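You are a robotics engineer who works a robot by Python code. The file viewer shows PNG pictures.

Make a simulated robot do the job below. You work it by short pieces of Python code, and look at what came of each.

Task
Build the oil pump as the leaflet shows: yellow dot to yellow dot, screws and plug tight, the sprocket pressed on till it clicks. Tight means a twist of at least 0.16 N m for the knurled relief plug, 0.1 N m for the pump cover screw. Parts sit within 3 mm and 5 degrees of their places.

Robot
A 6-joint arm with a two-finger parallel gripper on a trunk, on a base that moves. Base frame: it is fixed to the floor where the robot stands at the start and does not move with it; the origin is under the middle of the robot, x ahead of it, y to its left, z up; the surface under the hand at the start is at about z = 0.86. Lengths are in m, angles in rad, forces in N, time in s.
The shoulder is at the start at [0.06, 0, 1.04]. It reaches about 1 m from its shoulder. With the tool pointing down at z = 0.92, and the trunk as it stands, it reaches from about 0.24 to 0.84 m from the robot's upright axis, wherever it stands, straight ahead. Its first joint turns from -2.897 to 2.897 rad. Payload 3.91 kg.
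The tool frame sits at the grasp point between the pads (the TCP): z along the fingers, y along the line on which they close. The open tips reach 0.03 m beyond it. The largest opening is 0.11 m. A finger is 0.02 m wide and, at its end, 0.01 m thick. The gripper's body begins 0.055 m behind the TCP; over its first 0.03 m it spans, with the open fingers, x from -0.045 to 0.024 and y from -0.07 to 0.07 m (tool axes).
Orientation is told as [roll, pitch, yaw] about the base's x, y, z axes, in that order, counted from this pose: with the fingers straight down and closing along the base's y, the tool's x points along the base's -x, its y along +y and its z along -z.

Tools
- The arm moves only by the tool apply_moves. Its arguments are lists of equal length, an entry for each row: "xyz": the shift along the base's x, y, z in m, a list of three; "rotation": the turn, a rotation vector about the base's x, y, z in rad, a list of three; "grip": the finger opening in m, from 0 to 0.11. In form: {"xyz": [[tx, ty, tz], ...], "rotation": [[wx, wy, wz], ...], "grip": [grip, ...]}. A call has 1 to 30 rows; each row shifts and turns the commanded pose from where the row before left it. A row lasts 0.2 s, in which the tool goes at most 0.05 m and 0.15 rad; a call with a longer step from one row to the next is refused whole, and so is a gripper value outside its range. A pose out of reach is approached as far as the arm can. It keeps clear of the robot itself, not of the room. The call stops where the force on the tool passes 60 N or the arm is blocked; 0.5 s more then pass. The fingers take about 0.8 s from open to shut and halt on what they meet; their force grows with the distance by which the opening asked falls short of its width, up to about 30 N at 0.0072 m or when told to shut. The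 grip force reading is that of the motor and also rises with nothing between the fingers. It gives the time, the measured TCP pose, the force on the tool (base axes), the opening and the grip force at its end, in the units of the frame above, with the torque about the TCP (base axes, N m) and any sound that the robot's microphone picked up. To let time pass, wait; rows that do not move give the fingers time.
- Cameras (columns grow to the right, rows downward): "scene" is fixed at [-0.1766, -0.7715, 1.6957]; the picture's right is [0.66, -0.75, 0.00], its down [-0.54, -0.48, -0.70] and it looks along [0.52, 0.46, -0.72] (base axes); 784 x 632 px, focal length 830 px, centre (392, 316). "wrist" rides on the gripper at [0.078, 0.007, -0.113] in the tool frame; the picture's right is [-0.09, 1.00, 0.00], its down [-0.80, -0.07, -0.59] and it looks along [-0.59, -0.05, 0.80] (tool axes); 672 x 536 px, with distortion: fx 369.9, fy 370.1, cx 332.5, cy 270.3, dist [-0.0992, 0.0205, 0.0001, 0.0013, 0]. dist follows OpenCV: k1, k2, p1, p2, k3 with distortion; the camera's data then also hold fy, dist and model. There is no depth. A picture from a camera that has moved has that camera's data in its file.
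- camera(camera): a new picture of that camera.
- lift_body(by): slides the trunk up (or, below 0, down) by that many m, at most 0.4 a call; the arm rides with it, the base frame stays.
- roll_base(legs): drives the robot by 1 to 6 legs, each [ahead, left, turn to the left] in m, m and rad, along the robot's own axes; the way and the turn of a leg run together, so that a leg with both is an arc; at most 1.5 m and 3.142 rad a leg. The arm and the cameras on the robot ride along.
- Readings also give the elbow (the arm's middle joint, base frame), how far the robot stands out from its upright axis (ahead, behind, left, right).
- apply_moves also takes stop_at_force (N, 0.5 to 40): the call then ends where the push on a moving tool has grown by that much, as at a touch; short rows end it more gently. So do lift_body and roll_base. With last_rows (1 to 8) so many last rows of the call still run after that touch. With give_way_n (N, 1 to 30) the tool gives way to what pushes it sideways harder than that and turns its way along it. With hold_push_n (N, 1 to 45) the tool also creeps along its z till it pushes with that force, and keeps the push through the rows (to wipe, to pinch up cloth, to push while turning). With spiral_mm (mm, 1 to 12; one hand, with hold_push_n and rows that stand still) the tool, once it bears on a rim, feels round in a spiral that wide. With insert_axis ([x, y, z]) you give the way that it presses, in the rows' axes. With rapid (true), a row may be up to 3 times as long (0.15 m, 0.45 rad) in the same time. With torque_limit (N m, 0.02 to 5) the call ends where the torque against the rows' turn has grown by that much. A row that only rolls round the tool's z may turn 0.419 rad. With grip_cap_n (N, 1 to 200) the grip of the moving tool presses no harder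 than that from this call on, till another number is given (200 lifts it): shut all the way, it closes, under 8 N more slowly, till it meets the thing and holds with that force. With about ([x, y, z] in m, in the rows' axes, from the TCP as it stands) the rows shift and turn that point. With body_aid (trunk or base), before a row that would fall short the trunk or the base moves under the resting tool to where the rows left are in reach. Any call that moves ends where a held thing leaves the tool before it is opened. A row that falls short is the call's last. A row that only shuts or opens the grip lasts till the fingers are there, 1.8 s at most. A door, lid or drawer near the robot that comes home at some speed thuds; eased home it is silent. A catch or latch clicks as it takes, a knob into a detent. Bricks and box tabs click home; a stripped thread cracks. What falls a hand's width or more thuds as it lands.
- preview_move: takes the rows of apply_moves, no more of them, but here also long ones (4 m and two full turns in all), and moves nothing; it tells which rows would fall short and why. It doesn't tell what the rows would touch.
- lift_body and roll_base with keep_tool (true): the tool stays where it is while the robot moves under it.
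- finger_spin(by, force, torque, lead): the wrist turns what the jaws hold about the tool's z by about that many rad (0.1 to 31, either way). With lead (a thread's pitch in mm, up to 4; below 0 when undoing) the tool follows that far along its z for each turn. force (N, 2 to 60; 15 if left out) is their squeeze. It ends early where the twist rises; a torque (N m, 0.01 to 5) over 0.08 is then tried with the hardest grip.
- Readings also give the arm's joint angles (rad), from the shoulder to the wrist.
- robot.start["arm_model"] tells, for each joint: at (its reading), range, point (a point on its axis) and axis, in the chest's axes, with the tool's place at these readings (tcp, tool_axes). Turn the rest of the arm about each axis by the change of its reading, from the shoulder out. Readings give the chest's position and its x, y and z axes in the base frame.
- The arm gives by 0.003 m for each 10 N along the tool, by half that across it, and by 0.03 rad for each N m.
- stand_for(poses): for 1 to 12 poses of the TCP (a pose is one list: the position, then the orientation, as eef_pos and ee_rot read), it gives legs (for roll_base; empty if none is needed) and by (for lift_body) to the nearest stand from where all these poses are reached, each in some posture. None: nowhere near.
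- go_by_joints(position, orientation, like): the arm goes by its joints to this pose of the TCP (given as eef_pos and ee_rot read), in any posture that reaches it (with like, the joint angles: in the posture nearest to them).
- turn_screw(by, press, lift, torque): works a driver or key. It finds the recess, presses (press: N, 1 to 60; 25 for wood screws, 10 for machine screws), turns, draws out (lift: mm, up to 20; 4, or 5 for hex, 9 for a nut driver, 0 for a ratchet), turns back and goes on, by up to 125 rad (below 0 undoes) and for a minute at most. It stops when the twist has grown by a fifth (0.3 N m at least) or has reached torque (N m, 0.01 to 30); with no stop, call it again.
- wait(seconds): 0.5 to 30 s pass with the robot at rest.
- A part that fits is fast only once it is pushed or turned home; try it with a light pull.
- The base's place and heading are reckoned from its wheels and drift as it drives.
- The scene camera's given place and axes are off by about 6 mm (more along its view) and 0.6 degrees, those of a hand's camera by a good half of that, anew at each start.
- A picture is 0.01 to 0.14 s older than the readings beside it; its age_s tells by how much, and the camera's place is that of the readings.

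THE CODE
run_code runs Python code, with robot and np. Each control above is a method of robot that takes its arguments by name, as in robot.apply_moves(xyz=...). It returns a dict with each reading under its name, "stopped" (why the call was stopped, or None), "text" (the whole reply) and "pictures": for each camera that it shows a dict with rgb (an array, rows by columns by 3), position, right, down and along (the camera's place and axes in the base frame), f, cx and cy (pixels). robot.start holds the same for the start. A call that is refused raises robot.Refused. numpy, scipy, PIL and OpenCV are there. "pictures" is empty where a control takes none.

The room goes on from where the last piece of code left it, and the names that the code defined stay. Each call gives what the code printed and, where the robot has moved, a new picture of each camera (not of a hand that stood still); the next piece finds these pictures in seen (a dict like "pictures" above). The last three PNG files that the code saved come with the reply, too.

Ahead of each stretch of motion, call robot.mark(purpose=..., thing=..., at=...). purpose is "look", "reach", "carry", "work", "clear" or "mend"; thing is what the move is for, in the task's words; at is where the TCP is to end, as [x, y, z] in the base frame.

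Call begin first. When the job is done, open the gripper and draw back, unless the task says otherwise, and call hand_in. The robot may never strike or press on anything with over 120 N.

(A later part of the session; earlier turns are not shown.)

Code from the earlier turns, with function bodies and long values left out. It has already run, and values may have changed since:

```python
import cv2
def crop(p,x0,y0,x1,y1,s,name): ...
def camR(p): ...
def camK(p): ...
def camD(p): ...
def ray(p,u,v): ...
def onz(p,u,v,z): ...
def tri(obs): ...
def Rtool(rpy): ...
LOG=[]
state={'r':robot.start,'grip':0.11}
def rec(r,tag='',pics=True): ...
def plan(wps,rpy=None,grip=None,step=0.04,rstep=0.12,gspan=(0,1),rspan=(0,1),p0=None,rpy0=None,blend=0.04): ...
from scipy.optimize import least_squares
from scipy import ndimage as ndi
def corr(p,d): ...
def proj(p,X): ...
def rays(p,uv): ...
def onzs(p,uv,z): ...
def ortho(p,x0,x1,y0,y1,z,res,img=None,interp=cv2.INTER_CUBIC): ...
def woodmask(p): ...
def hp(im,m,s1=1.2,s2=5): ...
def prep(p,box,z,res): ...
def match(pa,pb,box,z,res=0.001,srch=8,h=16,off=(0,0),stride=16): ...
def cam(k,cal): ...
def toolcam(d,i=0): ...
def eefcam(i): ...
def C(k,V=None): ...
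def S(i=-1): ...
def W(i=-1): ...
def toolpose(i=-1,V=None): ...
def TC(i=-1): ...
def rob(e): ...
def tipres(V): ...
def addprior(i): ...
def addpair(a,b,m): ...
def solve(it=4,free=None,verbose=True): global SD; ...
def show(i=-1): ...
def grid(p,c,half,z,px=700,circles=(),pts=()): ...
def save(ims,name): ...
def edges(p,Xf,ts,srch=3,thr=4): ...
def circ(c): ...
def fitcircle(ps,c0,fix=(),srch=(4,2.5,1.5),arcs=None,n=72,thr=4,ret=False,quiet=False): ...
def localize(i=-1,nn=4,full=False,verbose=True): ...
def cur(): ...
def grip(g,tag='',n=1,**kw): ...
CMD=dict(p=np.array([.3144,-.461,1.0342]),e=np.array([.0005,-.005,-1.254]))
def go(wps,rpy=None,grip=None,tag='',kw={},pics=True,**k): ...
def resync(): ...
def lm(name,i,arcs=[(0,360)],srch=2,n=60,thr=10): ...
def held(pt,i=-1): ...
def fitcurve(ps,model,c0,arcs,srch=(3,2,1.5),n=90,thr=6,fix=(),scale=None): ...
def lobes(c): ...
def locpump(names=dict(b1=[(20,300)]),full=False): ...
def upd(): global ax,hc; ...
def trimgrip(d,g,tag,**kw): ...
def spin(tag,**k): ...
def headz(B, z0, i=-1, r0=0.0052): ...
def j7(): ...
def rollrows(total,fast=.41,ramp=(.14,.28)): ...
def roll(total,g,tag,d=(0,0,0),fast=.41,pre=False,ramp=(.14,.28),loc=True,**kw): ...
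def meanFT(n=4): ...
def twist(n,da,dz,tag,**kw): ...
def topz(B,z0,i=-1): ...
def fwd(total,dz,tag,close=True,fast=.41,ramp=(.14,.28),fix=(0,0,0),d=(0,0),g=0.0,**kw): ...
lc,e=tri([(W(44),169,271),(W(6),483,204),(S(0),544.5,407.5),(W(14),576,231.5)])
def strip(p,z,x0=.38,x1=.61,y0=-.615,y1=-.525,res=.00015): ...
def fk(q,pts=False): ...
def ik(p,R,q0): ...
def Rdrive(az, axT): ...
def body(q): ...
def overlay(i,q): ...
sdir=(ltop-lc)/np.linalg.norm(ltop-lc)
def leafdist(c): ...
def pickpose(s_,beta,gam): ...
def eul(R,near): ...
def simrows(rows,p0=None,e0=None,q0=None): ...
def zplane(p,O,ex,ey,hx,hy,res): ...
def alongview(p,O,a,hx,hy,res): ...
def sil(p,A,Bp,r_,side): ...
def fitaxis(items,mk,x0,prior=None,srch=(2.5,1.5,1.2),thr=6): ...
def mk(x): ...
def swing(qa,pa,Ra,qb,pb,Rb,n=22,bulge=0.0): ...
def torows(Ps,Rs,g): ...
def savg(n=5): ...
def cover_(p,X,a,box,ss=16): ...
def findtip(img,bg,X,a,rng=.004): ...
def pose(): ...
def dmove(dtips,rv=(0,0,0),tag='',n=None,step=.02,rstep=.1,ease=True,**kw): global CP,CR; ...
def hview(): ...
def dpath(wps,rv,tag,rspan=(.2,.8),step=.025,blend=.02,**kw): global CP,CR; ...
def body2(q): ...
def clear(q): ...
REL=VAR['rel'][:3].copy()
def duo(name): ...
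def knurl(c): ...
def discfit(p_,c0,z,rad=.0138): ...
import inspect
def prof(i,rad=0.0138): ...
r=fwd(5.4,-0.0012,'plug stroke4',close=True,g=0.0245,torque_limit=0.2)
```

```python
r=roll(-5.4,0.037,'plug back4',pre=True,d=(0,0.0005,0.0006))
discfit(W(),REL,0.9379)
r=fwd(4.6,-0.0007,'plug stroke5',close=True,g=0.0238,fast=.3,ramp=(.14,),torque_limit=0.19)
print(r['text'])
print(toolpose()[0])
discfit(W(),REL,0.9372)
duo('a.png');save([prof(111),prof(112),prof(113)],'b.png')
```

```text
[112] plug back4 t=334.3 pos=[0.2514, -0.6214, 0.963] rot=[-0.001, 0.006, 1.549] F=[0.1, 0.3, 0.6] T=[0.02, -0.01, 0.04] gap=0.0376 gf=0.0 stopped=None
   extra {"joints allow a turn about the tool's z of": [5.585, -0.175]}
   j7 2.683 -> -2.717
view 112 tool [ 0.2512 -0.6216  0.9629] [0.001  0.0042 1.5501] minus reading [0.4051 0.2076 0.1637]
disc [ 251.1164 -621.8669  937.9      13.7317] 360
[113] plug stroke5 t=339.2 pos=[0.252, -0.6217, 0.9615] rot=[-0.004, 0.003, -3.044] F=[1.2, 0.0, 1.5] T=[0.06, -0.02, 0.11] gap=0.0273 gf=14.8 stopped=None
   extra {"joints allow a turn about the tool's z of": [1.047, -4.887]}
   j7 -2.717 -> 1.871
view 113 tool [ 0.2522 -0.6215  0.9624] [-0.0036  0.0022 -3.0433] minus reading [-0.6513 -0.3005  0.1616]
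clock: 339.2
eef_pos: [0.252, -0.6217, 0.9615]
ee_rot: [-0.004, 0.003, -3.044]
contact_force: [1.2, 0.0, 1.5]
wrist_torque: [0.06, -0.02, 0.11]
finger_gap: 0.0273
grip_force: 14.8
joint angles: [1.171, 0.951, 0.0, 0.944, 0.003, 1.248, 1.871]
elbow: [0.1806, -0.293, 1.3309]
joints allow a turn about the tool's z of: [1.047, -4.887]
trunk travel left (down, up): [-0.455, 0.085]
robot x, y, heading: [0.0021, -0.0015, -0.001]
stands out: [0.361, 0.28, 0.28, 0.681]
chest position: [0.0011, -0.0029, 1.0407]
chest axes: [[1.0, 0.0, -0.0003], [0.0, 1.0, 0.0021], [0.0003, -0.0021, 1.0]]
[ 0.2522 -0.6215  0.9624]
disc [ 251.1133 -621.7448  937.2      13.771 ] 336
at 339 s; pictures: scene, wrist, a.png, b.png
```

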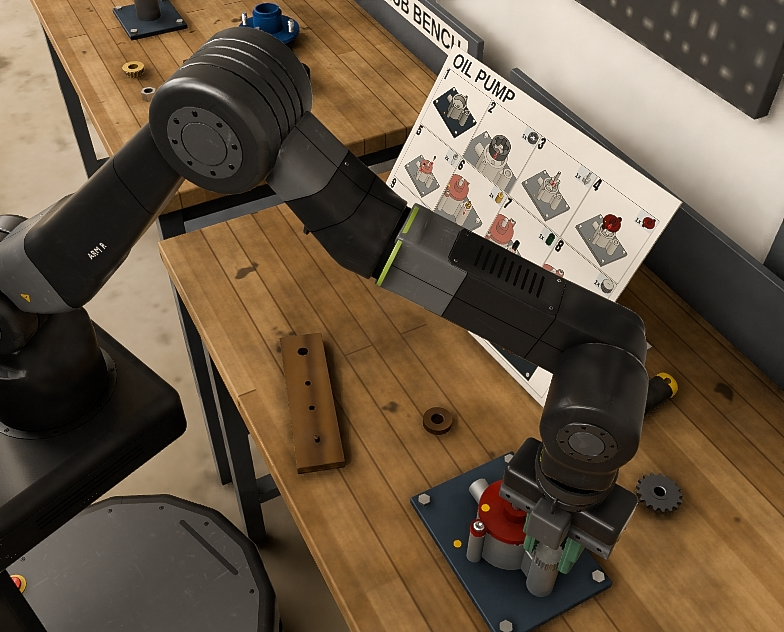

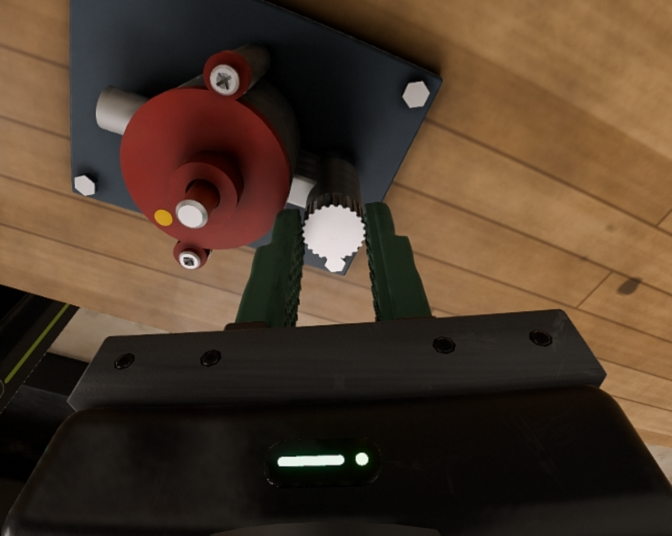

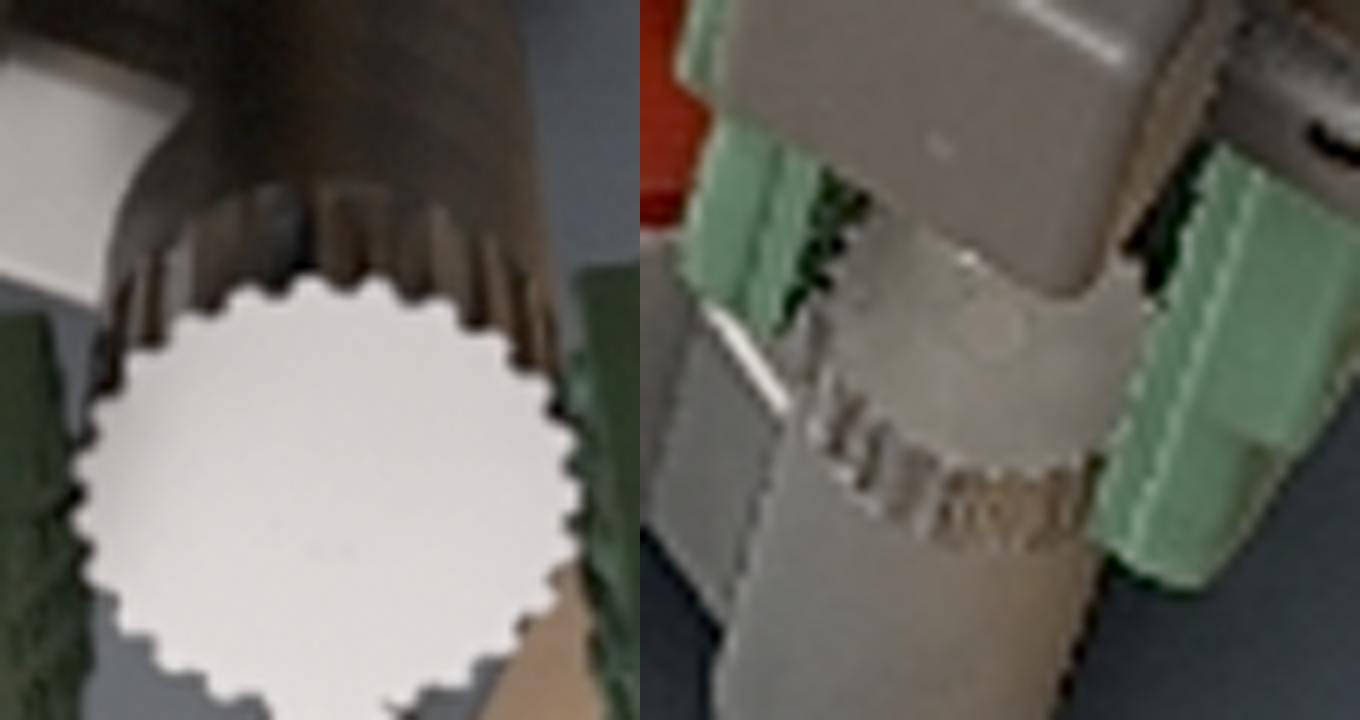

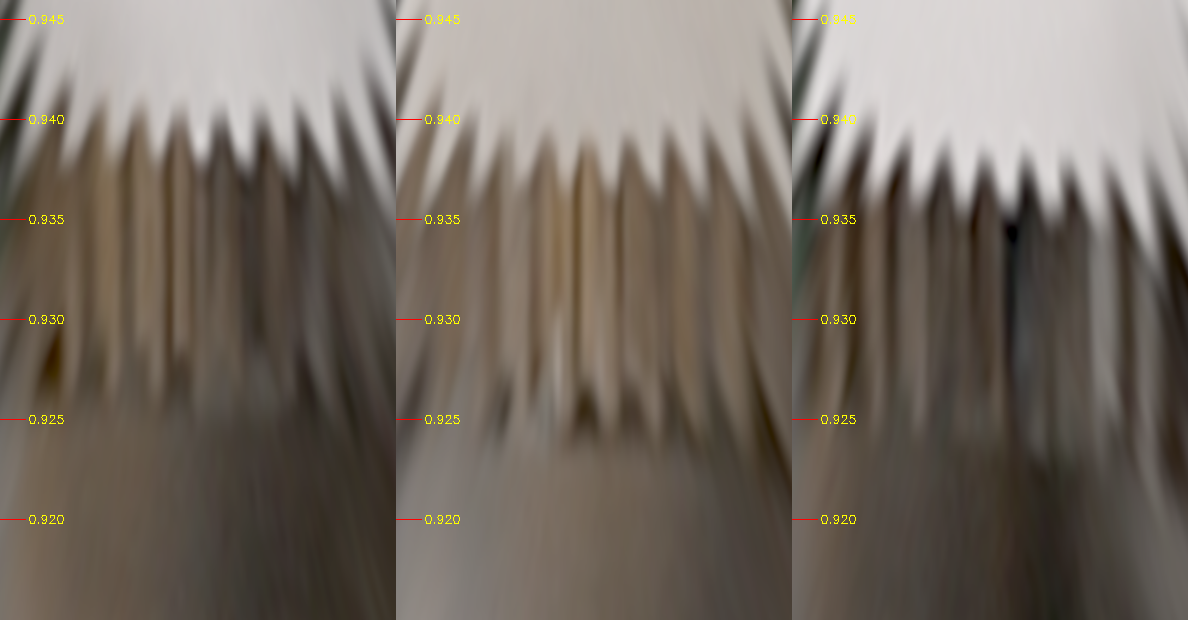

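```python
def tighten(n,da,tag,g=0.015,close=True,**kw):
    j0=j7();rot=([[0,0,0]] if close else [])+[[0,0,-da]]*n
    r=robot.apply_moves(xyz=[[0,0,0]]*len(rot),rotation=rot,grip=[g]*len(rot),**kw);state['grip']=g;rec(r,tag);LOG[-1]['nomatch']=True;localize(verbose=False)
    print('   j7',j0,'->',j7())
    if r['stopped']: CMD['e'][2]-=j7()-j0;resync()
    else: CMD['e'][2]-=n*da
    return r
r=tighten(12,0.06,'plug tighten',torque_limit=0.22)
print(r['text'])
for i in range(3): print(robot.camera(camera='scene').get('wrist_torque'))
duo('a.png')
```

```text
[114] plug tighten t=344.6 pos=[0.2516, -0.6226, 0.9625] rot=[0.002, 0.002, 2.518] F=[0.0, 0.0, 0.3] T=[0.02, -0.01, 0.19] gap=0.0268 gf=28.0 stopped=None
   extra {"joints allow a turn about the tool's z of": [0.349, -5.585]}
view 114 tool [ 0.251  -0.6227  0.9627] [0.0025 0.0011 2.5182] minus reading [-0.  0.  0.]
   j7 1.871 -> 2.595
clock: 344.6
eef_pos: [0.2516, -0.6226, 0.9625]
ee_rot: [0.002, 0.002, 2.518]
contact_force: [0.0, 0.0, 0.3]
wrist_torque: [0.02, -0.01, 0.19]
finger_gap: 0.0268
grip_force: 28.0
joint angles: [1.171, 0.946, 0.0, 0.953, -0.002, 1.237, 2.595]
elbow: [0.1855, -0.2957, 1.333]
joints allow a turn about the tool's z of: [0.349, -5.585]
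trunk travel left (down, up): [-0.455, 0.085]
robot x, y, heading: [0.0021, -0.0015, -0.001]
stands out: [0.361, 0.28, 0.28, 0.698]
chest position: [0.0012, -0.003, 1.0406]
chest axes: [[1.0, 0.0002, -0.0004], [-0.0002, 1.0, 0.0023], [0.0004, -0.0023, 1.0]]
None
None
None
at 345 s; pictures: scene, wrist, a.png
```

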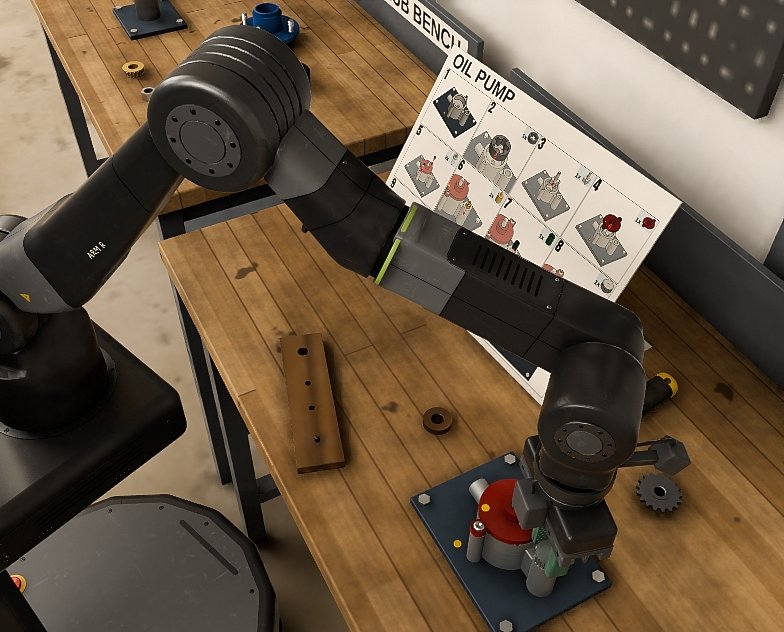

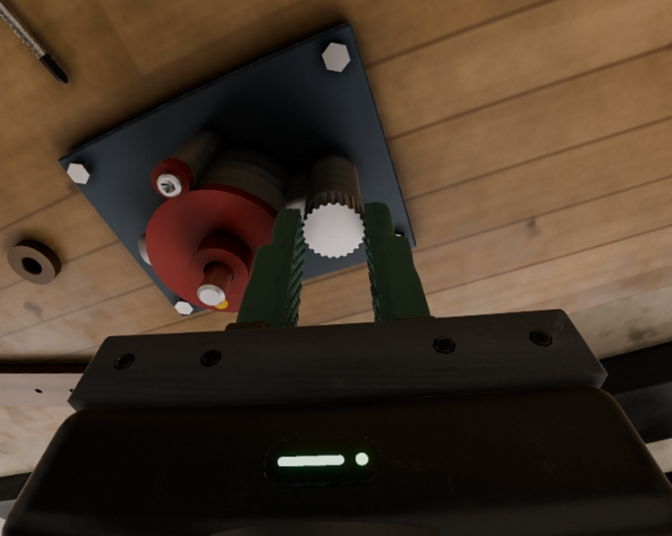

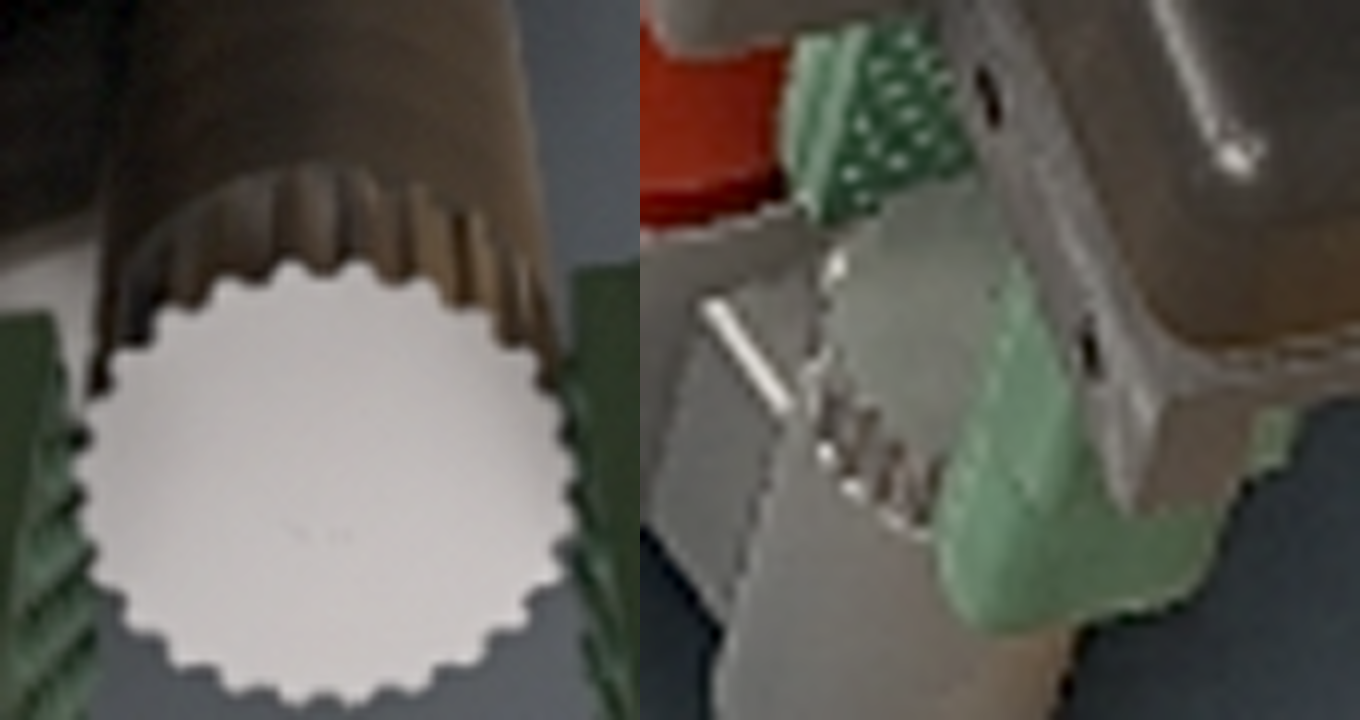

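```python
meanFT(3)
def knurl(i,z=0.9372):
    p_=W(i);c=discfit(p_,REL,z)
    an=np.linspace(0,2*np.pi,720,endpoint=False)
    P=np.stack([c[0]+c[3]*np.cos(an),c[1]+c[3]*np.sin(an),np.full(720,z)],-1);uv=np.array(proj(p_,P))
    v=ndi.map_coordinates(p_['rgb'].astype(float).mean(2),[uv[:,1],uv[:,0]],order=1)
    F=np.fft.rfft(v-v.mean());k=15+np.argmax(abs(F[15:50]))
    return k,-np.angle(F[k])/k,2*np.pi/k,abs(F[k])
for i in range(104,115):
    z={104:.9436,105:.9418,106:.9418,107:.9405,108:.9405,109:.9392,110:.9392,111:.9379,112:.9379}.get(i,.9372)
    print(i,LOG[i]['tag'],knurl(i,z),LOG[i]['rot'][2])
```

```text
mean F [0.9533 0.8667 0.0933] Tz [0.16 0.14 0.18] mean T [0.0467 0.0033 0.16  ]
disc [ 251.1133 -622.1923  943.6      13.6328] 360
104 plug in (np.int64(24), np.float64(0.0757328844679243), np.float64(0.2617993877991494), np.float64(11658.72599495603)) 1.544
disc [ 251.442  -621.5965  941.8      13.6472] 360
105 plug stroke1 (np.int64(24), np.float64(-0.08249534847060681), np.float64(0.2617993877991494), np.float64(14662.45927290701)) 2.43
disc [ 251.247  -621.7364  941.8      13.7047] 360
106 plug back1 (np.int64(24), np.float64(-0.08241371242746875), np.float64(0.2617993877991494), np.float64(12735.612611550285)) 1.551
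disc [ 251.1758 -622.2003  940.5      13.6928] 360
107 plug stroke2 (np.int64(24), np.float64(0.011150177669558642), np.float64(0.2617993877991494), np.float64(14996.427155241487)) 2.432
disc [ 251.2439 -621.8441  940.5      13.7253] 360
108 plug back2 (np.int64(24), np.float64(0.008952440303408622), np.float64(0.2617993877991494), np.float64(13425.579961890608)) 1.548
disc [ 250.6291 -621.5845  939.2      13.6728] 360
109 plug stroke3 (np.int64(24), np.float64(0.10997423615731738), np.float64(0.2617993877991494), np.float64(15106.025730565292)) 2.433
disc [ 251.2497 -621.7949  939.2      13.7239] 360
110 plug back3 (np.int64(24), np.float64(0.10939173803583324), np.float64(0.2617993877991494), np.float64(13401.096035205897)) 1.548
disc [ 250.6572 -621.4981  937.9      13.6431] 360
111 plug stroke4 (np.int64(24), np.float64(-0.01976283506858482), np.float64(0.2617993877991494), np.float64(16074.838821625168)) 2.426
disc [ 251.1164 -621.8669  937.9      13.7317] 360
112 plug back4 (np.int64(24), np.float64(-0.021465477862849608), np.float64(0.2617993877991494), np.float64(13816.954032308393)) 1.549
disc [ 251.1133 -621.7448  937.2      13.771 ] 336
113 plug stroke5 (np.int64(24), np.float64(0.08067289441193759), np.float64(0.2617993877991494), np.float64(16911.70661671883)) -3.044
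disc [ 250.5705 -622.5175  937.2      13.7153] 360
114 plug tighten (np.int64(24), np.float64(-0.053038868141628705), np.float64(0.2617993877991494), np.float64(15086.30067426927)) 2.518
at 346 s; pictures: scene, wrist
```

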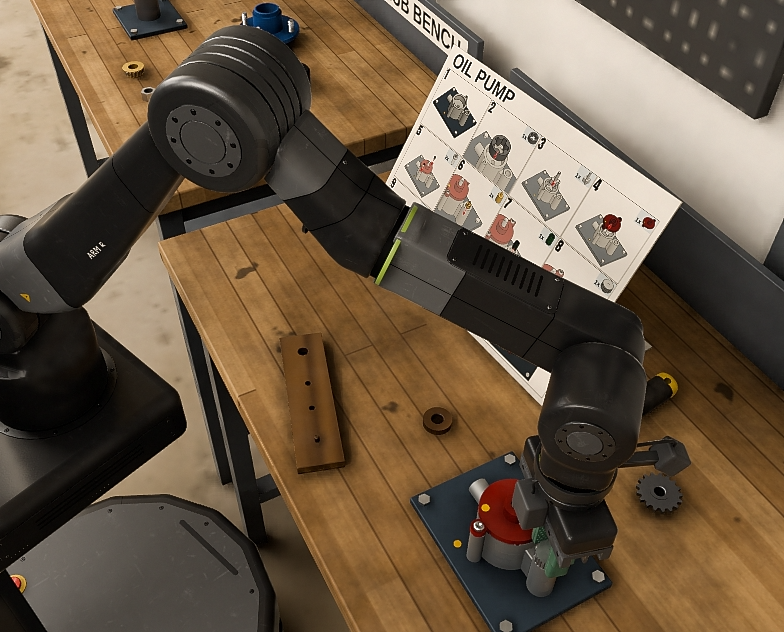

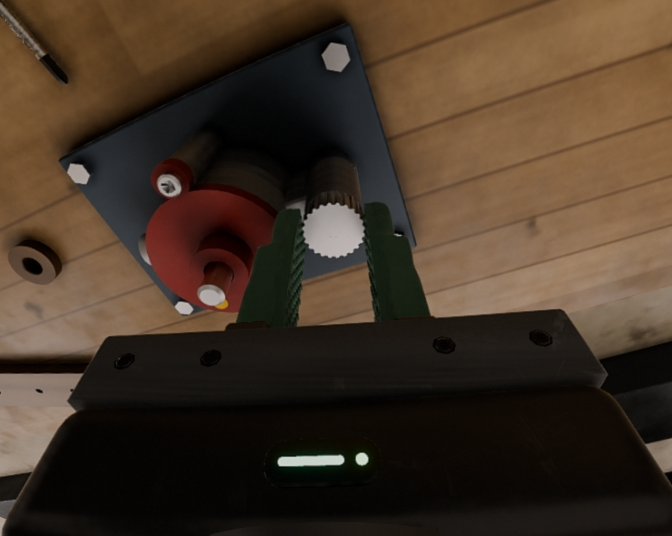

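```python
r=tighten(3,0.075,'plug tighten2',g=0.0,close=False,torque_limit=0.22)
print(r['text'])
meanFT(3)
print(knurl(len(LOG)-1))
duo('a.png')
```

```text
[115] plug tighten2 t=347.0 pos=[0.2512, -0.6224, 0.9626] rot=[0.0, 0.001, 2.29] F=[0.9, -1.2, 2.6] T=[0.0, -0.07, 0.27] gap=0.0274 gf=28.9 stopped=None
   extra {"joints allow a turn about the tool's z of": [0.175, -5.76]}
view 115 tool [ 0.2512 -0.6216  0.9624] [-0.     -0.0002  2.2933] minus reading [ 0.0207  0.1846 -0.2408]
   j7 2.595 -> 2.819
clock: 347.0
eef_pos: [0.2512, -0.6224, 0.9626]
ee_rot: [0.0, 0.001, 2.29]
contact_force: [0.9, -1.2, 2.6]
wrist_torque: [0.0, -0.07, 0.27]
finger_gap: 0.0274
grip_force: 28.9
joint angles: [1.173, 0.948, 0.0, 0.951, 0.0, 1.241, 2.819]
elbow: [0.1859, -0.2964, 1.3313]
joints allow a turn about the tool's z of: [0.175, -5.76]
trunk travel left (down, up): [-0.455, 0.085]
robot x, y, heading: [0.0021, -0.0015, -0.001]
stands out: [0.36, 0.28, 0.28, 0.711]
chest position: [0.0012, -0.003, 1.0407]
chest axes: [[1.0, 0.0001, -0.0004], [0.0, 1.0, 0.0022], [0.0004, -0.0022, 1.0]]
mean F [ 1.04   -0.7867  2.4167] Tz [0.28 0.17 0.2 ] mean T [ 0.01   -0.0633  0.2167]
disc [ 251.2066 -621.7701  937.2      13.6642] 360
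(np.int64(24), np.float64(-0.05966719506118623), np.float64(0.2617993877991494), np.float64(13484.576807946645))
at 348 s; pictures: scene, wrist, a.png
```

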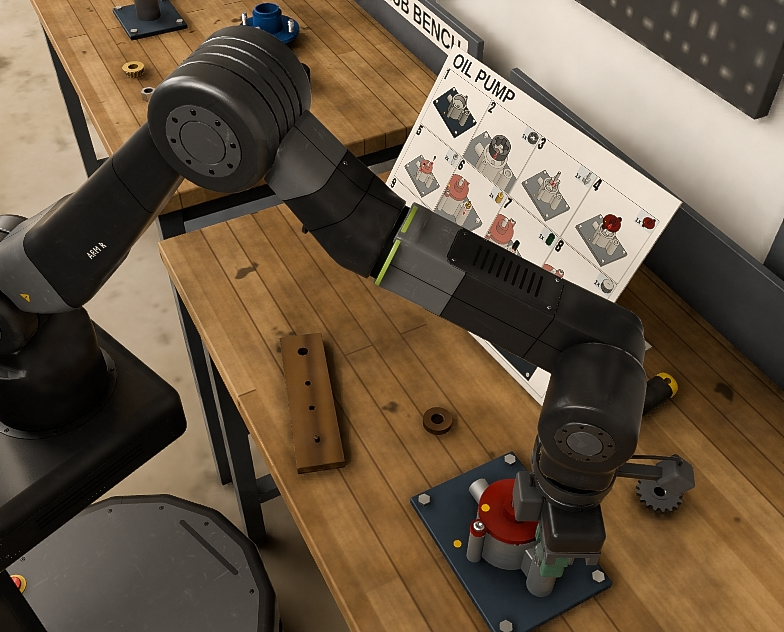

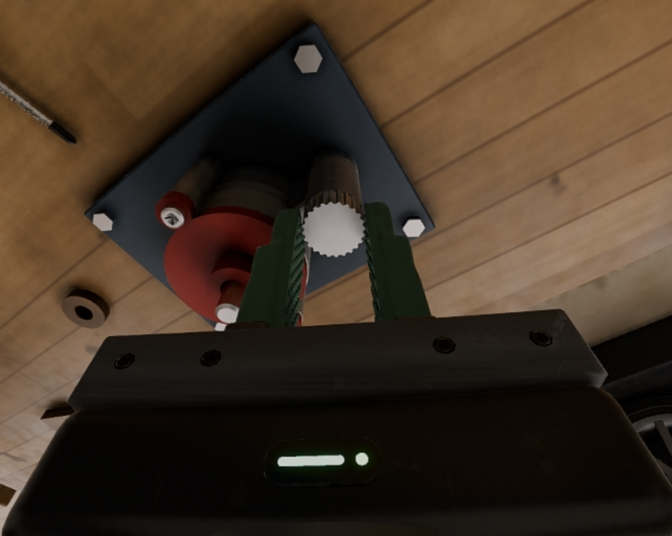

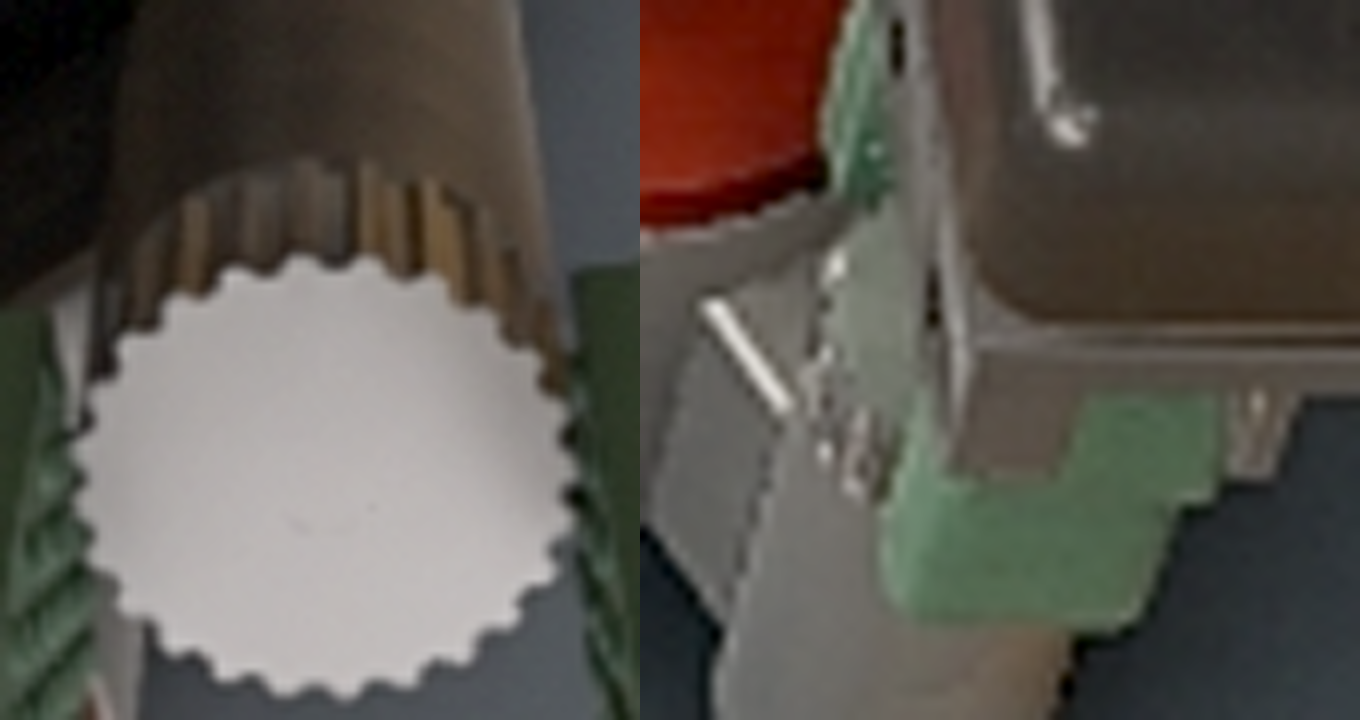

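```python
SP=np.array([0.434,-0.662,0.872])
L=[]
for i in range(len(LOG)):
    try: c=W(i)
    except Exception as e: continue
    d=SP-np.array(c['position'])
    if d@np.array(c['along'])<=0.3*np.linalg.norm(d): continue
    uv=np.array(proj(c,SP)).ravel()
    if 30<uv[0]<640 and 30<uv[1]<300: L.append((i,LOG[i]['tag'],uv.round(),round(float(np.linalg.norm(d)),3),round(float(np.degrees(np.arctan2(-d[2],np.linalg.norm(d[:2])))))))
for l in L: print(l)
```

```text
(7, 'ring over pocket', array([562., 281.]), 0.318, 41)
(8, 'ring at rim', array([563., 282.]), 0.313, 41)
(9, 'ring in', array([570., 291.]), 0.307, 40)
(10, 'ring released', array([569., 291.]), 0.307, 40)
(21, 'cover over shaft', array([584., 176.]), 0.327, 50)
(22, 'cover at tip', array([594., 179.]), 0.322, 49)
(23, 'cover near seat', array([626., 199.]), 0.297, 44)
(24, 'cover seated', array([628., 201.]), 0.295, 44)
(25, 'cover trimmed', array([627., 201.]), 0.294, 44)
(26, 'cover released', array([627., 203.]), 0.294, 44)
(44, 'screw B over ear', array([110.,  32.]), 0.257, 61)
(45, 'screw B at ear', array([103.,  34.]), 0.253, 60)
(46, 'screw B in', array([85., 34.]), 0.24, 59)
(48, 'B back 1', array([84., 35.]), 0.238, 59)
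(50, 'B back 2', array([79., 33.]), 0.237, 58)
(52, 'B back 3', array([83., 30.]), 0.237, 59)
(54, 'B back 4', array([81., 32.]), 0.238, 59)
(56, 'B back 5', array([80., 32.]), 0.237, 59)
(58, 'B back 6', array([593., 106.]), 0.25, 54)
(59, 'B regrip', array([593., 107.]), 0.25, 54)
(60, 'B twist 0', array([592.,  62.]), 0.243, 57)
(65, 'above driver', array([41., 57.]), 0.188, 58)
(81, 'driver level again', array([188.,  62.]), 0.356, 67)
(102, 'plug over bore', array([ 37., 144.]), 0.296, 48)
(103, 'plug at bore', array([ 35., 145.]), 0.292, 48)
at 348 s; pictures: none, as the robot has not moved
```

```python
ids=[21,58,65,46,110,81]
ims=[grid(W(i),SP,0.036,0.873,px=450) for i in ids]
from PIL import Image
Image.fromarray(np.vstack([np.hstack(ims[:3]),np.hstack(ims[3:])])).save('a.png')
def zc(p_,P,h,s,g=.55):
    u,v=np.array(proj(p_,P)).ravel().round().astype(int);im=np.pad(p_['rgb'],((h,h),(h,h),(0,0)))[v:v+2*h,u:u+2*h]
    return cv2.resize((255*(im/255)**g).astype(np.uint8),None,fx=s,fy=s,interpolation=cv2.INTER_CUBIC)
save([zc(W(9),SP,56,4),zc(W(110),SP,56,4),zc(S(113),SP,32,7)],'b.png')
```

```text
at 348 s; pictures: a.png, b.png
```

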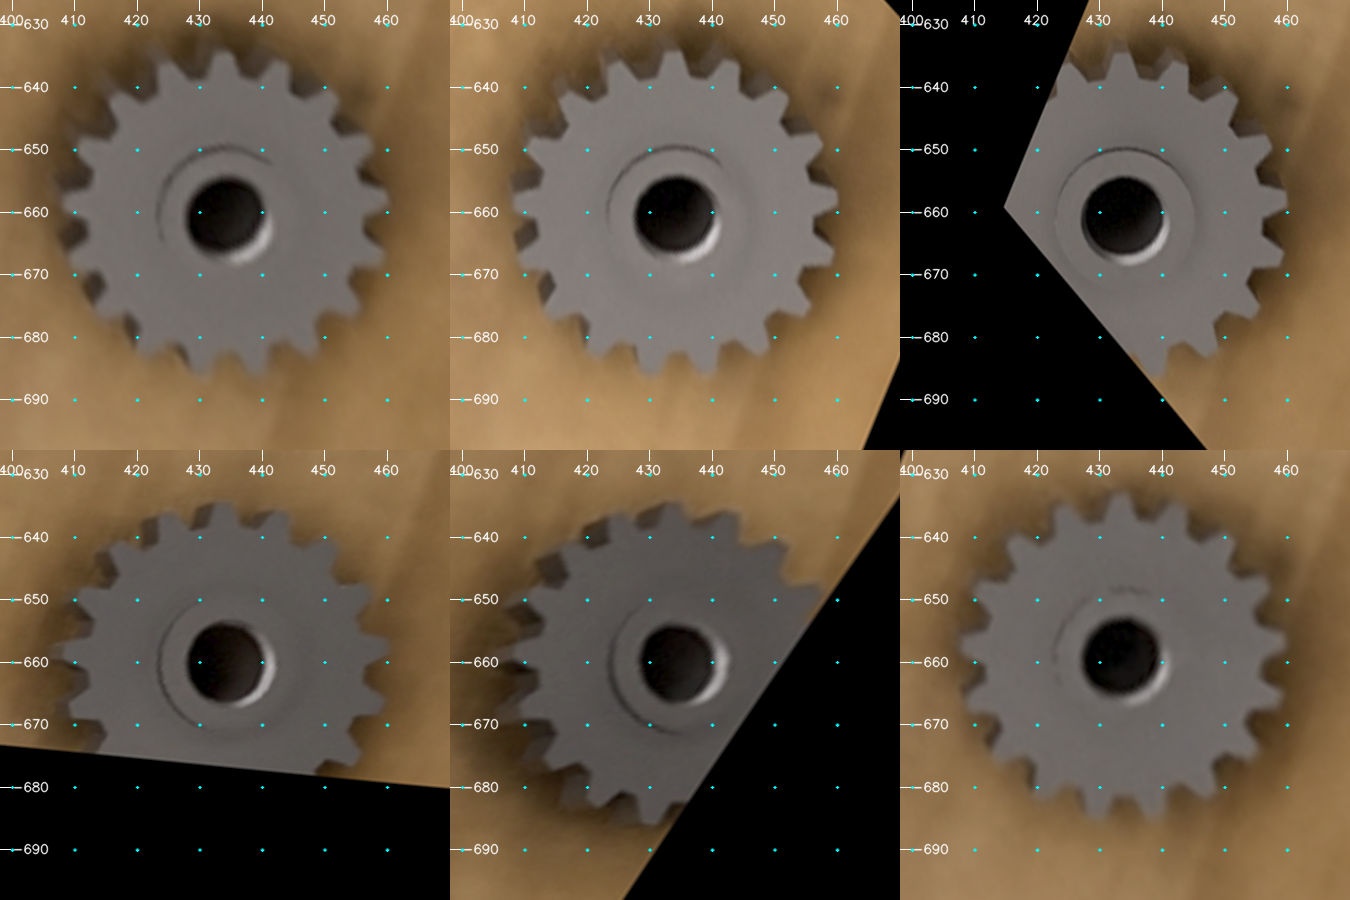

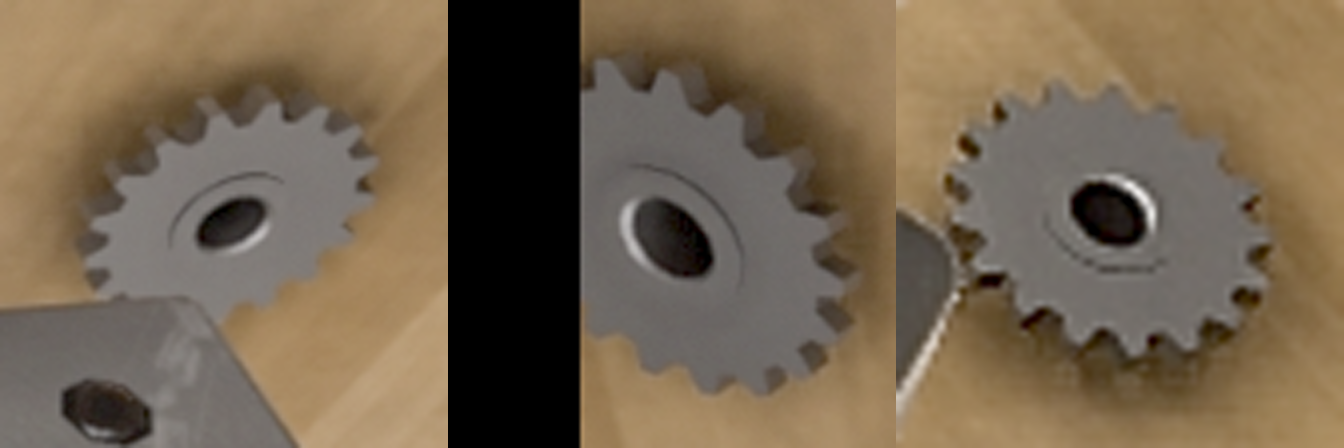

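```python
def sprk(p_,c0,z,arcs=None,quiet=True):
    """top-face outline: returns centre, tooth phase and mean radius in the plane z"""
    an=np.linspace(0,2*np.pi,680,endpoint=False);rr=np.arange(0.019,0.029,0.0001)
    A,Rr=np.meshgrid(an,rr,indexing='ij')
    P=np.stack([c0[0]+Rr*np.cos(A),c0[1]+Rr*np.sin(A),np.full(A.shape,z)],-1).reshape(-1,3);uv=np.array(proj(p_,P))
    im=np.stack([ndi.map_coordinates(p_['rgb'][...,k].astype(float),[uv[:,1],uv[:,0]],order=1,cval=np.nan) for k in range(3)],-1).reshape(len(an),len(rr),3)
    pts=[]
    for t,pr in zip(an,im):
        if np.isnan(pr).any(): continue
        if arcs and not any(((np.degrees(t)-a0)%360)<=(a1-a0) for a0,a1 in arcs): continue
        d=np.linalg.norm(pr-pr[:8].mean(0),axis=1)
        if d.max()>18:
            j=np.argmax(d>14);pts.append((t,rr[j]))
    t,r_=np.array(pts).T;X=c0[0]+r_*np.cos(t);Y=c0[1]+r_*np.sin(t)
    def res(x):
        a=np.arctan2(Y-x[1],X-x[0]);r2=np.hypot(X-x[0],Y-x[1])
        return (r2-(x[2]+np.clip(0.0027*np.cos(17*(a-x[3])),-.002,.002)))*1000
    f=least_squares(res,[c0[0],c0[1],0.024,np.radians(90.5)],loss='soft_l1',f_scale=.3,x_scale=[.001,.001,.001,.05])
    return f.x,np.median(abs(f.fun)),len(t)
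SP=np.array([0.434,-0.660,0.873]);A_=[];b_=[]
for i in (7,21,22,58,59,60,65,44,46,81,102,103,110):
    x,m,n=sprk(W(i),SP,0.873);d=np.r_[x[:2],0.873]-np.array(W(i)['position']);sl=d[:2]/d[2]
    print(i,(x[:3]*1000).round(2),np.degrees(x[3]).round(1),round(m,2),n,sl.round(2))
    A_+=[[1,0,-sl[0]],[0,1,-sl[1]]];b_+=list(x[:2])
s=np.linalg.lstsq(np.array(A_),np.array(b_),rcond=None)[0];print(s,0.873+s[2])
x,m,n=sprk(S(113),SP,0.873);print('scene',x,m,n)
for i in (105,107,109,113,114): fitcircle([W(i)],[ax[0],ax[1],.9595,.005],fix=[2],srch=(2,1.5))
fitcircle([W(i) for i in (105,107,109,113,114)],[ax[0],ax[1],.9595,.005],srch=(2,1.5))
save([zc(W(113),np.array([ax[0],ax[1],.948]),50,7),zc(W(114),np.array([ax[0],ax[1],.948]),50,7)],'a.png')
print([ (i,l['tag']) for i,l in enumerate(LOG)])
```

```text
7 [ 433.56 -659.94   23.16] 90.8 0.4 680 [-0.75  0.85]
21 [ 433.78 -659.83   23.26] 90.9 0.37 680 [-0.5   0.67]
22 [ 433.82 -659.83   23.27] 90.9 0.35 680 [-0.53  0.69]
58 [ 434.03 -659.87   23.4 ] 90.9 0.34 680 [-0.28  0.65]
59 [ 434.01 -659.9    23.52] 90.9 0.29 680 [-0.28  0.66]
60 [ 434.11 -659.86   23.5 ] 90.9 0.29 575 [-0.25  0.6 ]
65 [ 433.67 -660.57   23.64] 90.8 0.27 352 [-0.12  0.62]
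44 [ 434.36 -660.51   23.61] 90.8 0.27 474 [-0.55 -0.02]
46 [ 434.33 -660.45   23.65] 90.8 0.23 472 [-0.62 -0.02]
81 [ 433.12 -659.41   23.34] 90.8 0.34 680 [-0.28  0.31]
102 [ 434.37 -660.48   23.55] 90.9 0.32 546 [-0.87 -0.21]
103 [ 434.38 -660.53   23.58] 90.9 0.34 525 [-0.88 -0.21]
110 [ 434.32 -660.52   23.5 ] 90.9 0.31 453 [-0.93 -0.22]
[ 0.4341 -0.6602 -0.0002] 0.8727879091945087
scene [ 0.4344 -0.6595  0.0232  1.5868] 0.5084516513824897 680
circle mm [ 271.47 -569.04  959.5     4.58] med res px 0.12 n 67
circle mm [ 271.17 -569.31  959.5     4.6 ] med res px 0.09 n 68
circle mm [ 270.72 -568.84  959.5     4.6 ] med res px 0.12 n 66
circle mm [ 271.28 -568.6   959.5     4.6 ] med res px 0.13 n 71
circle mm [ 270.62 -569.56  959.5     4.61] med res px 0.10 n 64
circle mm [ 270.72 -568.24  958.51    4.7 ] med res px 0.37 n 294
[(0, 'start'), (1, 'to ring 1'), (2, 'above ring'), (3, 'at ring'), (4, 'ring gripped'), (5, 'carry ring 1'), (6, 'carry ring 2'), (7, 'ring over pocket'), (8, 'ring at rim'), (9, 'ring in'), (10, 'ring released'), (11, 'above inner rotor'), (12, 'at shaft'), (13, 'shaft gripped'), (14, 'inner rotor over housing'), (15, 'inner at mesh'), (16, 'inner in'), (17, 'inner released'), (18, 'above cover'), (19, 'at cover'), (20, 'cover gripped'), (21, 'cover over shaft'), (22, 'cover at tip'), (23, 'cover near seat'), (24, 'cover seated'), (25, 'cover trimmed'), (26, 'cover released'), (27, 'above screw A'), (28, 'at screw A'), (29, 'screw A gripped'), (30, 'screw A over ear'), (31, 'screw A at ear'), (32, 'screw A in'), (33, 'screw A turn 1'), (34, 'screw A run down'), (35, 'wind back'), (36, 'screw A regripped'), (37, 'screw A tighten'), (38, 'screw A check twist'), (39, 'screw A final twist'), (40, 'screw A released'), (41, 'above screw B'), (42,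 'at screw B'), (43, 'screw B gripped'), (44, 'screw B over ear'), (45, 'screw B at ear'), (46, 'screw B in'), (47, 'B stroke 1'), (48, 'B back 1'), (49, 'B stroke 2'), (50, 'B back 2'), (51, 'B stroke 3'), (52, 'B back 3'), (53, 'B stroke 4'), (54, 'B back 4'), (55, 'B stroke 5'), (56, 'B back 5'), (57, 'B stroke 6'), (58, 'B back 6'), (59, 'B regrip'), (60, 'B twist 0'), (61, 'B twist 1'), (62, 'B twist 2'), (63, 'B twist 3'), (64, 'screw B released'), (65, 'above driver'), (66, 'at driver'), (67, 'driver gripped'), (68, 'driver lifted'), (69, 'driver upright'), (70, 'driver over B'), (71, 'driver into B'), (72, 'B drive 1'), (73, 'B drive 2'), (74, 'B press'), (75, 'B drive 3'), (76, 'B drive 4'), (77, 'driver over A'), (78, 'driver into A'), (79, 'A press'), (80, 'A drive 1'), (81, 'driver level again'), (82, 'driver over bench'), (83, 'driver down'), (84, 'driver released'), (85, 'above piston'), (86, 'at piston'), (87, 'piston gripped'), (88, 'piston over bore'), (89, 'piston at bore'), (90, 'piston in'), (91, 'piston released'), (92, 'above spring'), (93, 'at spring'), (94, 'spring gripped'), (95, 'spring over bore'), (96, 'spring in'), (97, 'spring in 2'), (98, 'spring released'), (99, 'above plug'), (100, 'at plug'), (101, 'plug gripped'), (102, 'plug over bore'), (103, 'plug at bore'), (104, 'plug in'), (105, 'plug stroke1'), (106, 'plug back1'), (107, 'plug stroke2'), (108, 'plug back2'), (109, 'plug stroke3'), (110, 'plug back3'), (111, 'plug stroke4'), (112, 'plug back4'), (113, 'plug stroke5'), (114, 'plug tighten'), (115, 'plug tighten2')]
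at 348 s; pictures: a.png
```

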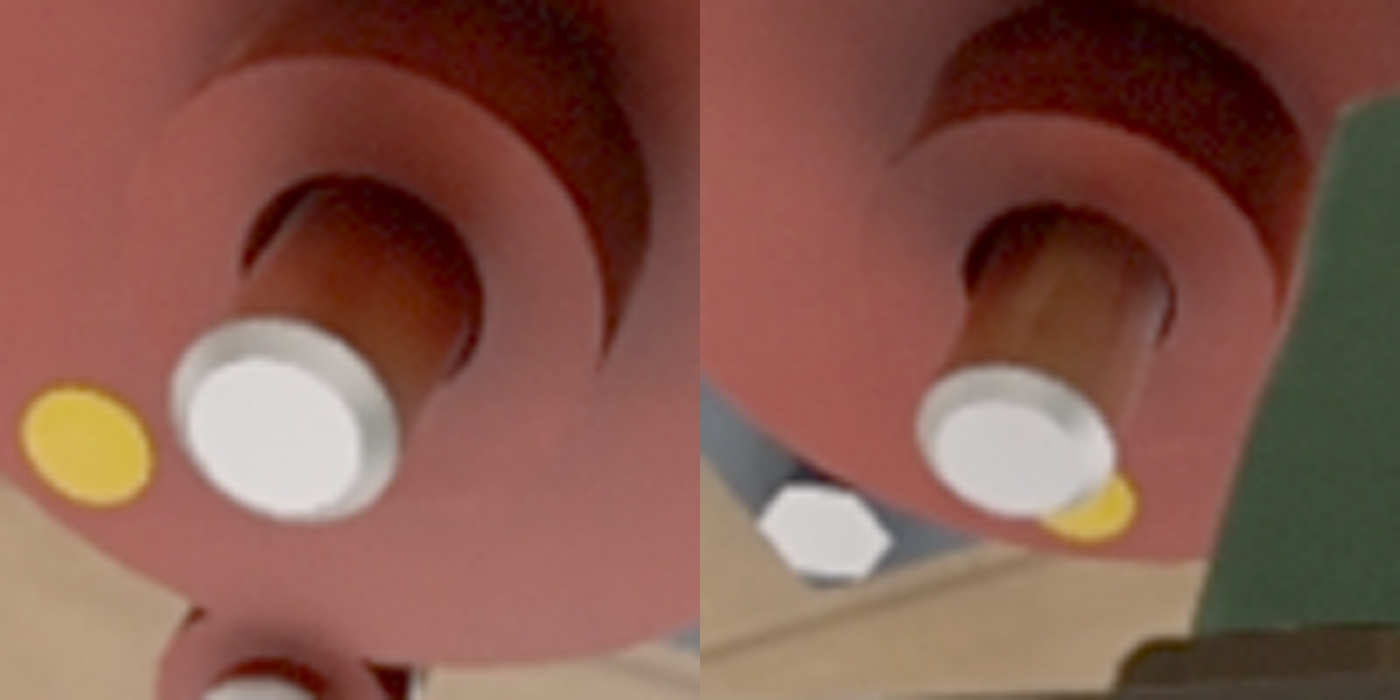

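```python
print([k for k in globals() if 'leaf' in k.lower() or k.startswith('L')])
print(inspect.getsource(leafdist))
Image.fromarray(LOG[0]['s']['rgb']).save('b.png')
```

```text
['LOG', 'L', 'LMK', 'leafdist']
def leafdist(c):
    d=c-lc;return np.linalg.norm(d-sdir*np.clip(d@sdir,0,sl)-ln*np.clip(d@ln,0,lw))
at 348 s; pictures: b.png
```

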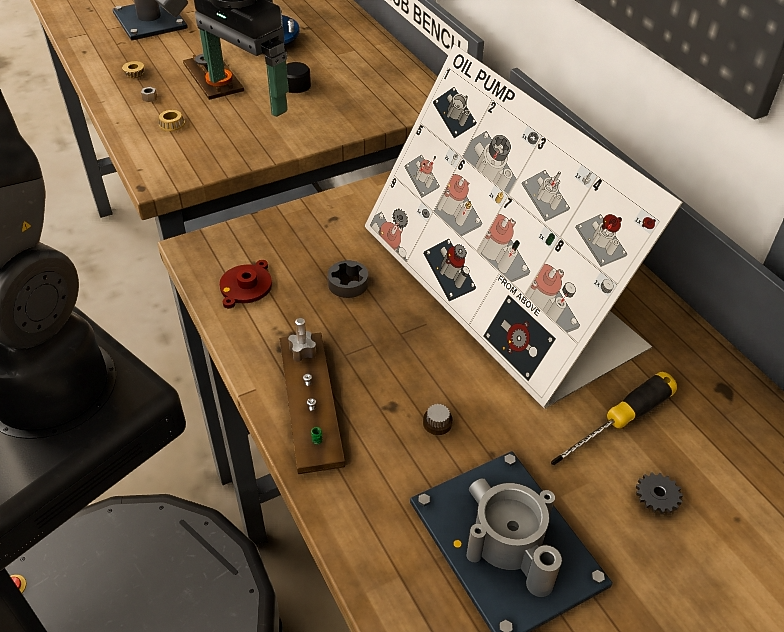

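```python
SP=np.array([0.4341,-0.6602,0.8728]);print(CMD)
yS=-np.pi+np.radians(0.9+10.59)
wp=[CMD['p']+[0,0,0.035],[SP[0]-0.01,SP[1],0.985],[SP[0],SP[1],0.922]]
g_=state['grip'];state['grip']=0.04
rows=plan(wp,[0,0,yS],0.068,p0=CMD['p'],rpy0=CMD['e'],gspan=(.15,.7),rspan=(.1,.9));state['grip']=g_
o=simrows(rows)
rows2=dict(xyz=rows['xyz']+[[0,0,-0.03]],rotation=rows['rotation']+[[0,0,0]],grip=rows['grip']+[.068]);o=simrows(rows2)
print(robot.preview_move(**rows2)['text'])
for x in o: print(x[0].round(3),round(x[3],3))
```

```text
{'p': array([ 0.2514, -0.6219,  0.9627]), 'e': array([ 0.0047, -0.001 , -4.0009])}
Traceback (most recent call last):
  File "code60", line 7, in simrows
    p=p+d;R=Rot.from_rotvec(w).as_matrix()@R;q,e=ik(p,R,q);out.append((p,R,q,clear(q),e))
                                                                             ~~~~~^^^
  File "code80", line 4, in clear
    def clear(q): return min(leafdist(c)-r_ for c,r_ in body2(q))
                         ~~~^^^^^^^^^^^^^^^^^^^^^^^^^^^^^^^^^^^^^
  File "code80", line 4, in <genexpr>
    def clear(q): return min(leafdist(c)-r_ for c,r_ in body2(q))
                             ~~~~~~~~^^^
  File "code59", line 21, in leafdist
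    d=c-lc;return np.linalg.norm(d-sdir*np.clip(d@sdir,0,sl)-ln*np.clip(d@ln,0,lw))
                                   ~~~~^~~~~~~~~~~~~~~~~~~~~
ValueError: operands could not be broadcast together with shapes (3,) (2,)
at 348 s; pictures: none, as the robot has not moved
```

```python
import types,dis
zoomc=zc
def gl(code):
    s_={i.argval for i in dis.get_instructions(code) if i.opname=='LOAD_GLOBAL'}
    for k in code.co_consts:
        if isinstance(k,types.CodeType): s_|=gl(k)
    return s_
over={'sl','zc','s','x','m','n','d','L','c','l','uv','A_','b_','ids','ims','prof','SP','wp','o','g_','z','i','f','yS','rows','rows2','tighten','knurl','sprk'}
for k_,f_ in list(globals().items()):
    if isinstance(f_,types.FunctionType) and f_.__globals__ is globals():
        h_=gl(f_.__code__)&over
        if h_: print(k_,h_)
sl=float((np.array([0.602,-0.5275,1.121])-lc)@sdir);zc=0.928;print(sl,lc,sdir)
o=simrows(rows)
rows2=dict(xyz=rows['xyz']+[[0,0,-0.03]],rotation=rows['rotation']+[[0,0,0]],grip=rows['grip']+[.068]);o=simrows(rows2)
print(robot.preview_move(**rows2)['text'])
for x_ in o: print(x_[0].round(3),round(x_[3],3))
```

```text
leafdist {'sl'}
0.3017951033236926 [ 0.4554 -0.4903  0.8599] [ 0.4862 -0.1234  0.8651]
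rows 13 min clear mm 94 max ik err 0.0000 end q [ 0.9688  1.2997  0.      0.3458 -0.0003  1.4965  1.9723]
rows 14 min clear mm 85 max ik err 0.0000 end q [ 0.9688  1.3282  0.      0.3696 -0.0004  1.4441  1.9723]
every row is in reach
[ 0.251 -0.622  0.972] 0.228
[ 0.255 -0.623  0.989] 0.232
[ 0.275 -0.627  0.995] 0.221
[ 0.297 -0.632  0.994] 0.207
[ 0.319 -0.637  0.993] 0.194
[ 0.341 -0.642  0.991] 0.181
[ 0.363 -0.647  0.99 ] 0.168
[ 0.385 -0.651  0.988] 0.152
[ 0.406 -0.656  0.983] 0.135
[ 0.423 -0.659  0.97 ] 0.119
[ 0.43  -0.66   0.949] 0.106
[ 0.433 -0.66   0.931] 0.098
[ 0.434 -0.66   0.922] 0.094
[ 0.434 -0.66   0.892] 0.085
at 348 s; pictures: scene, wrist
```

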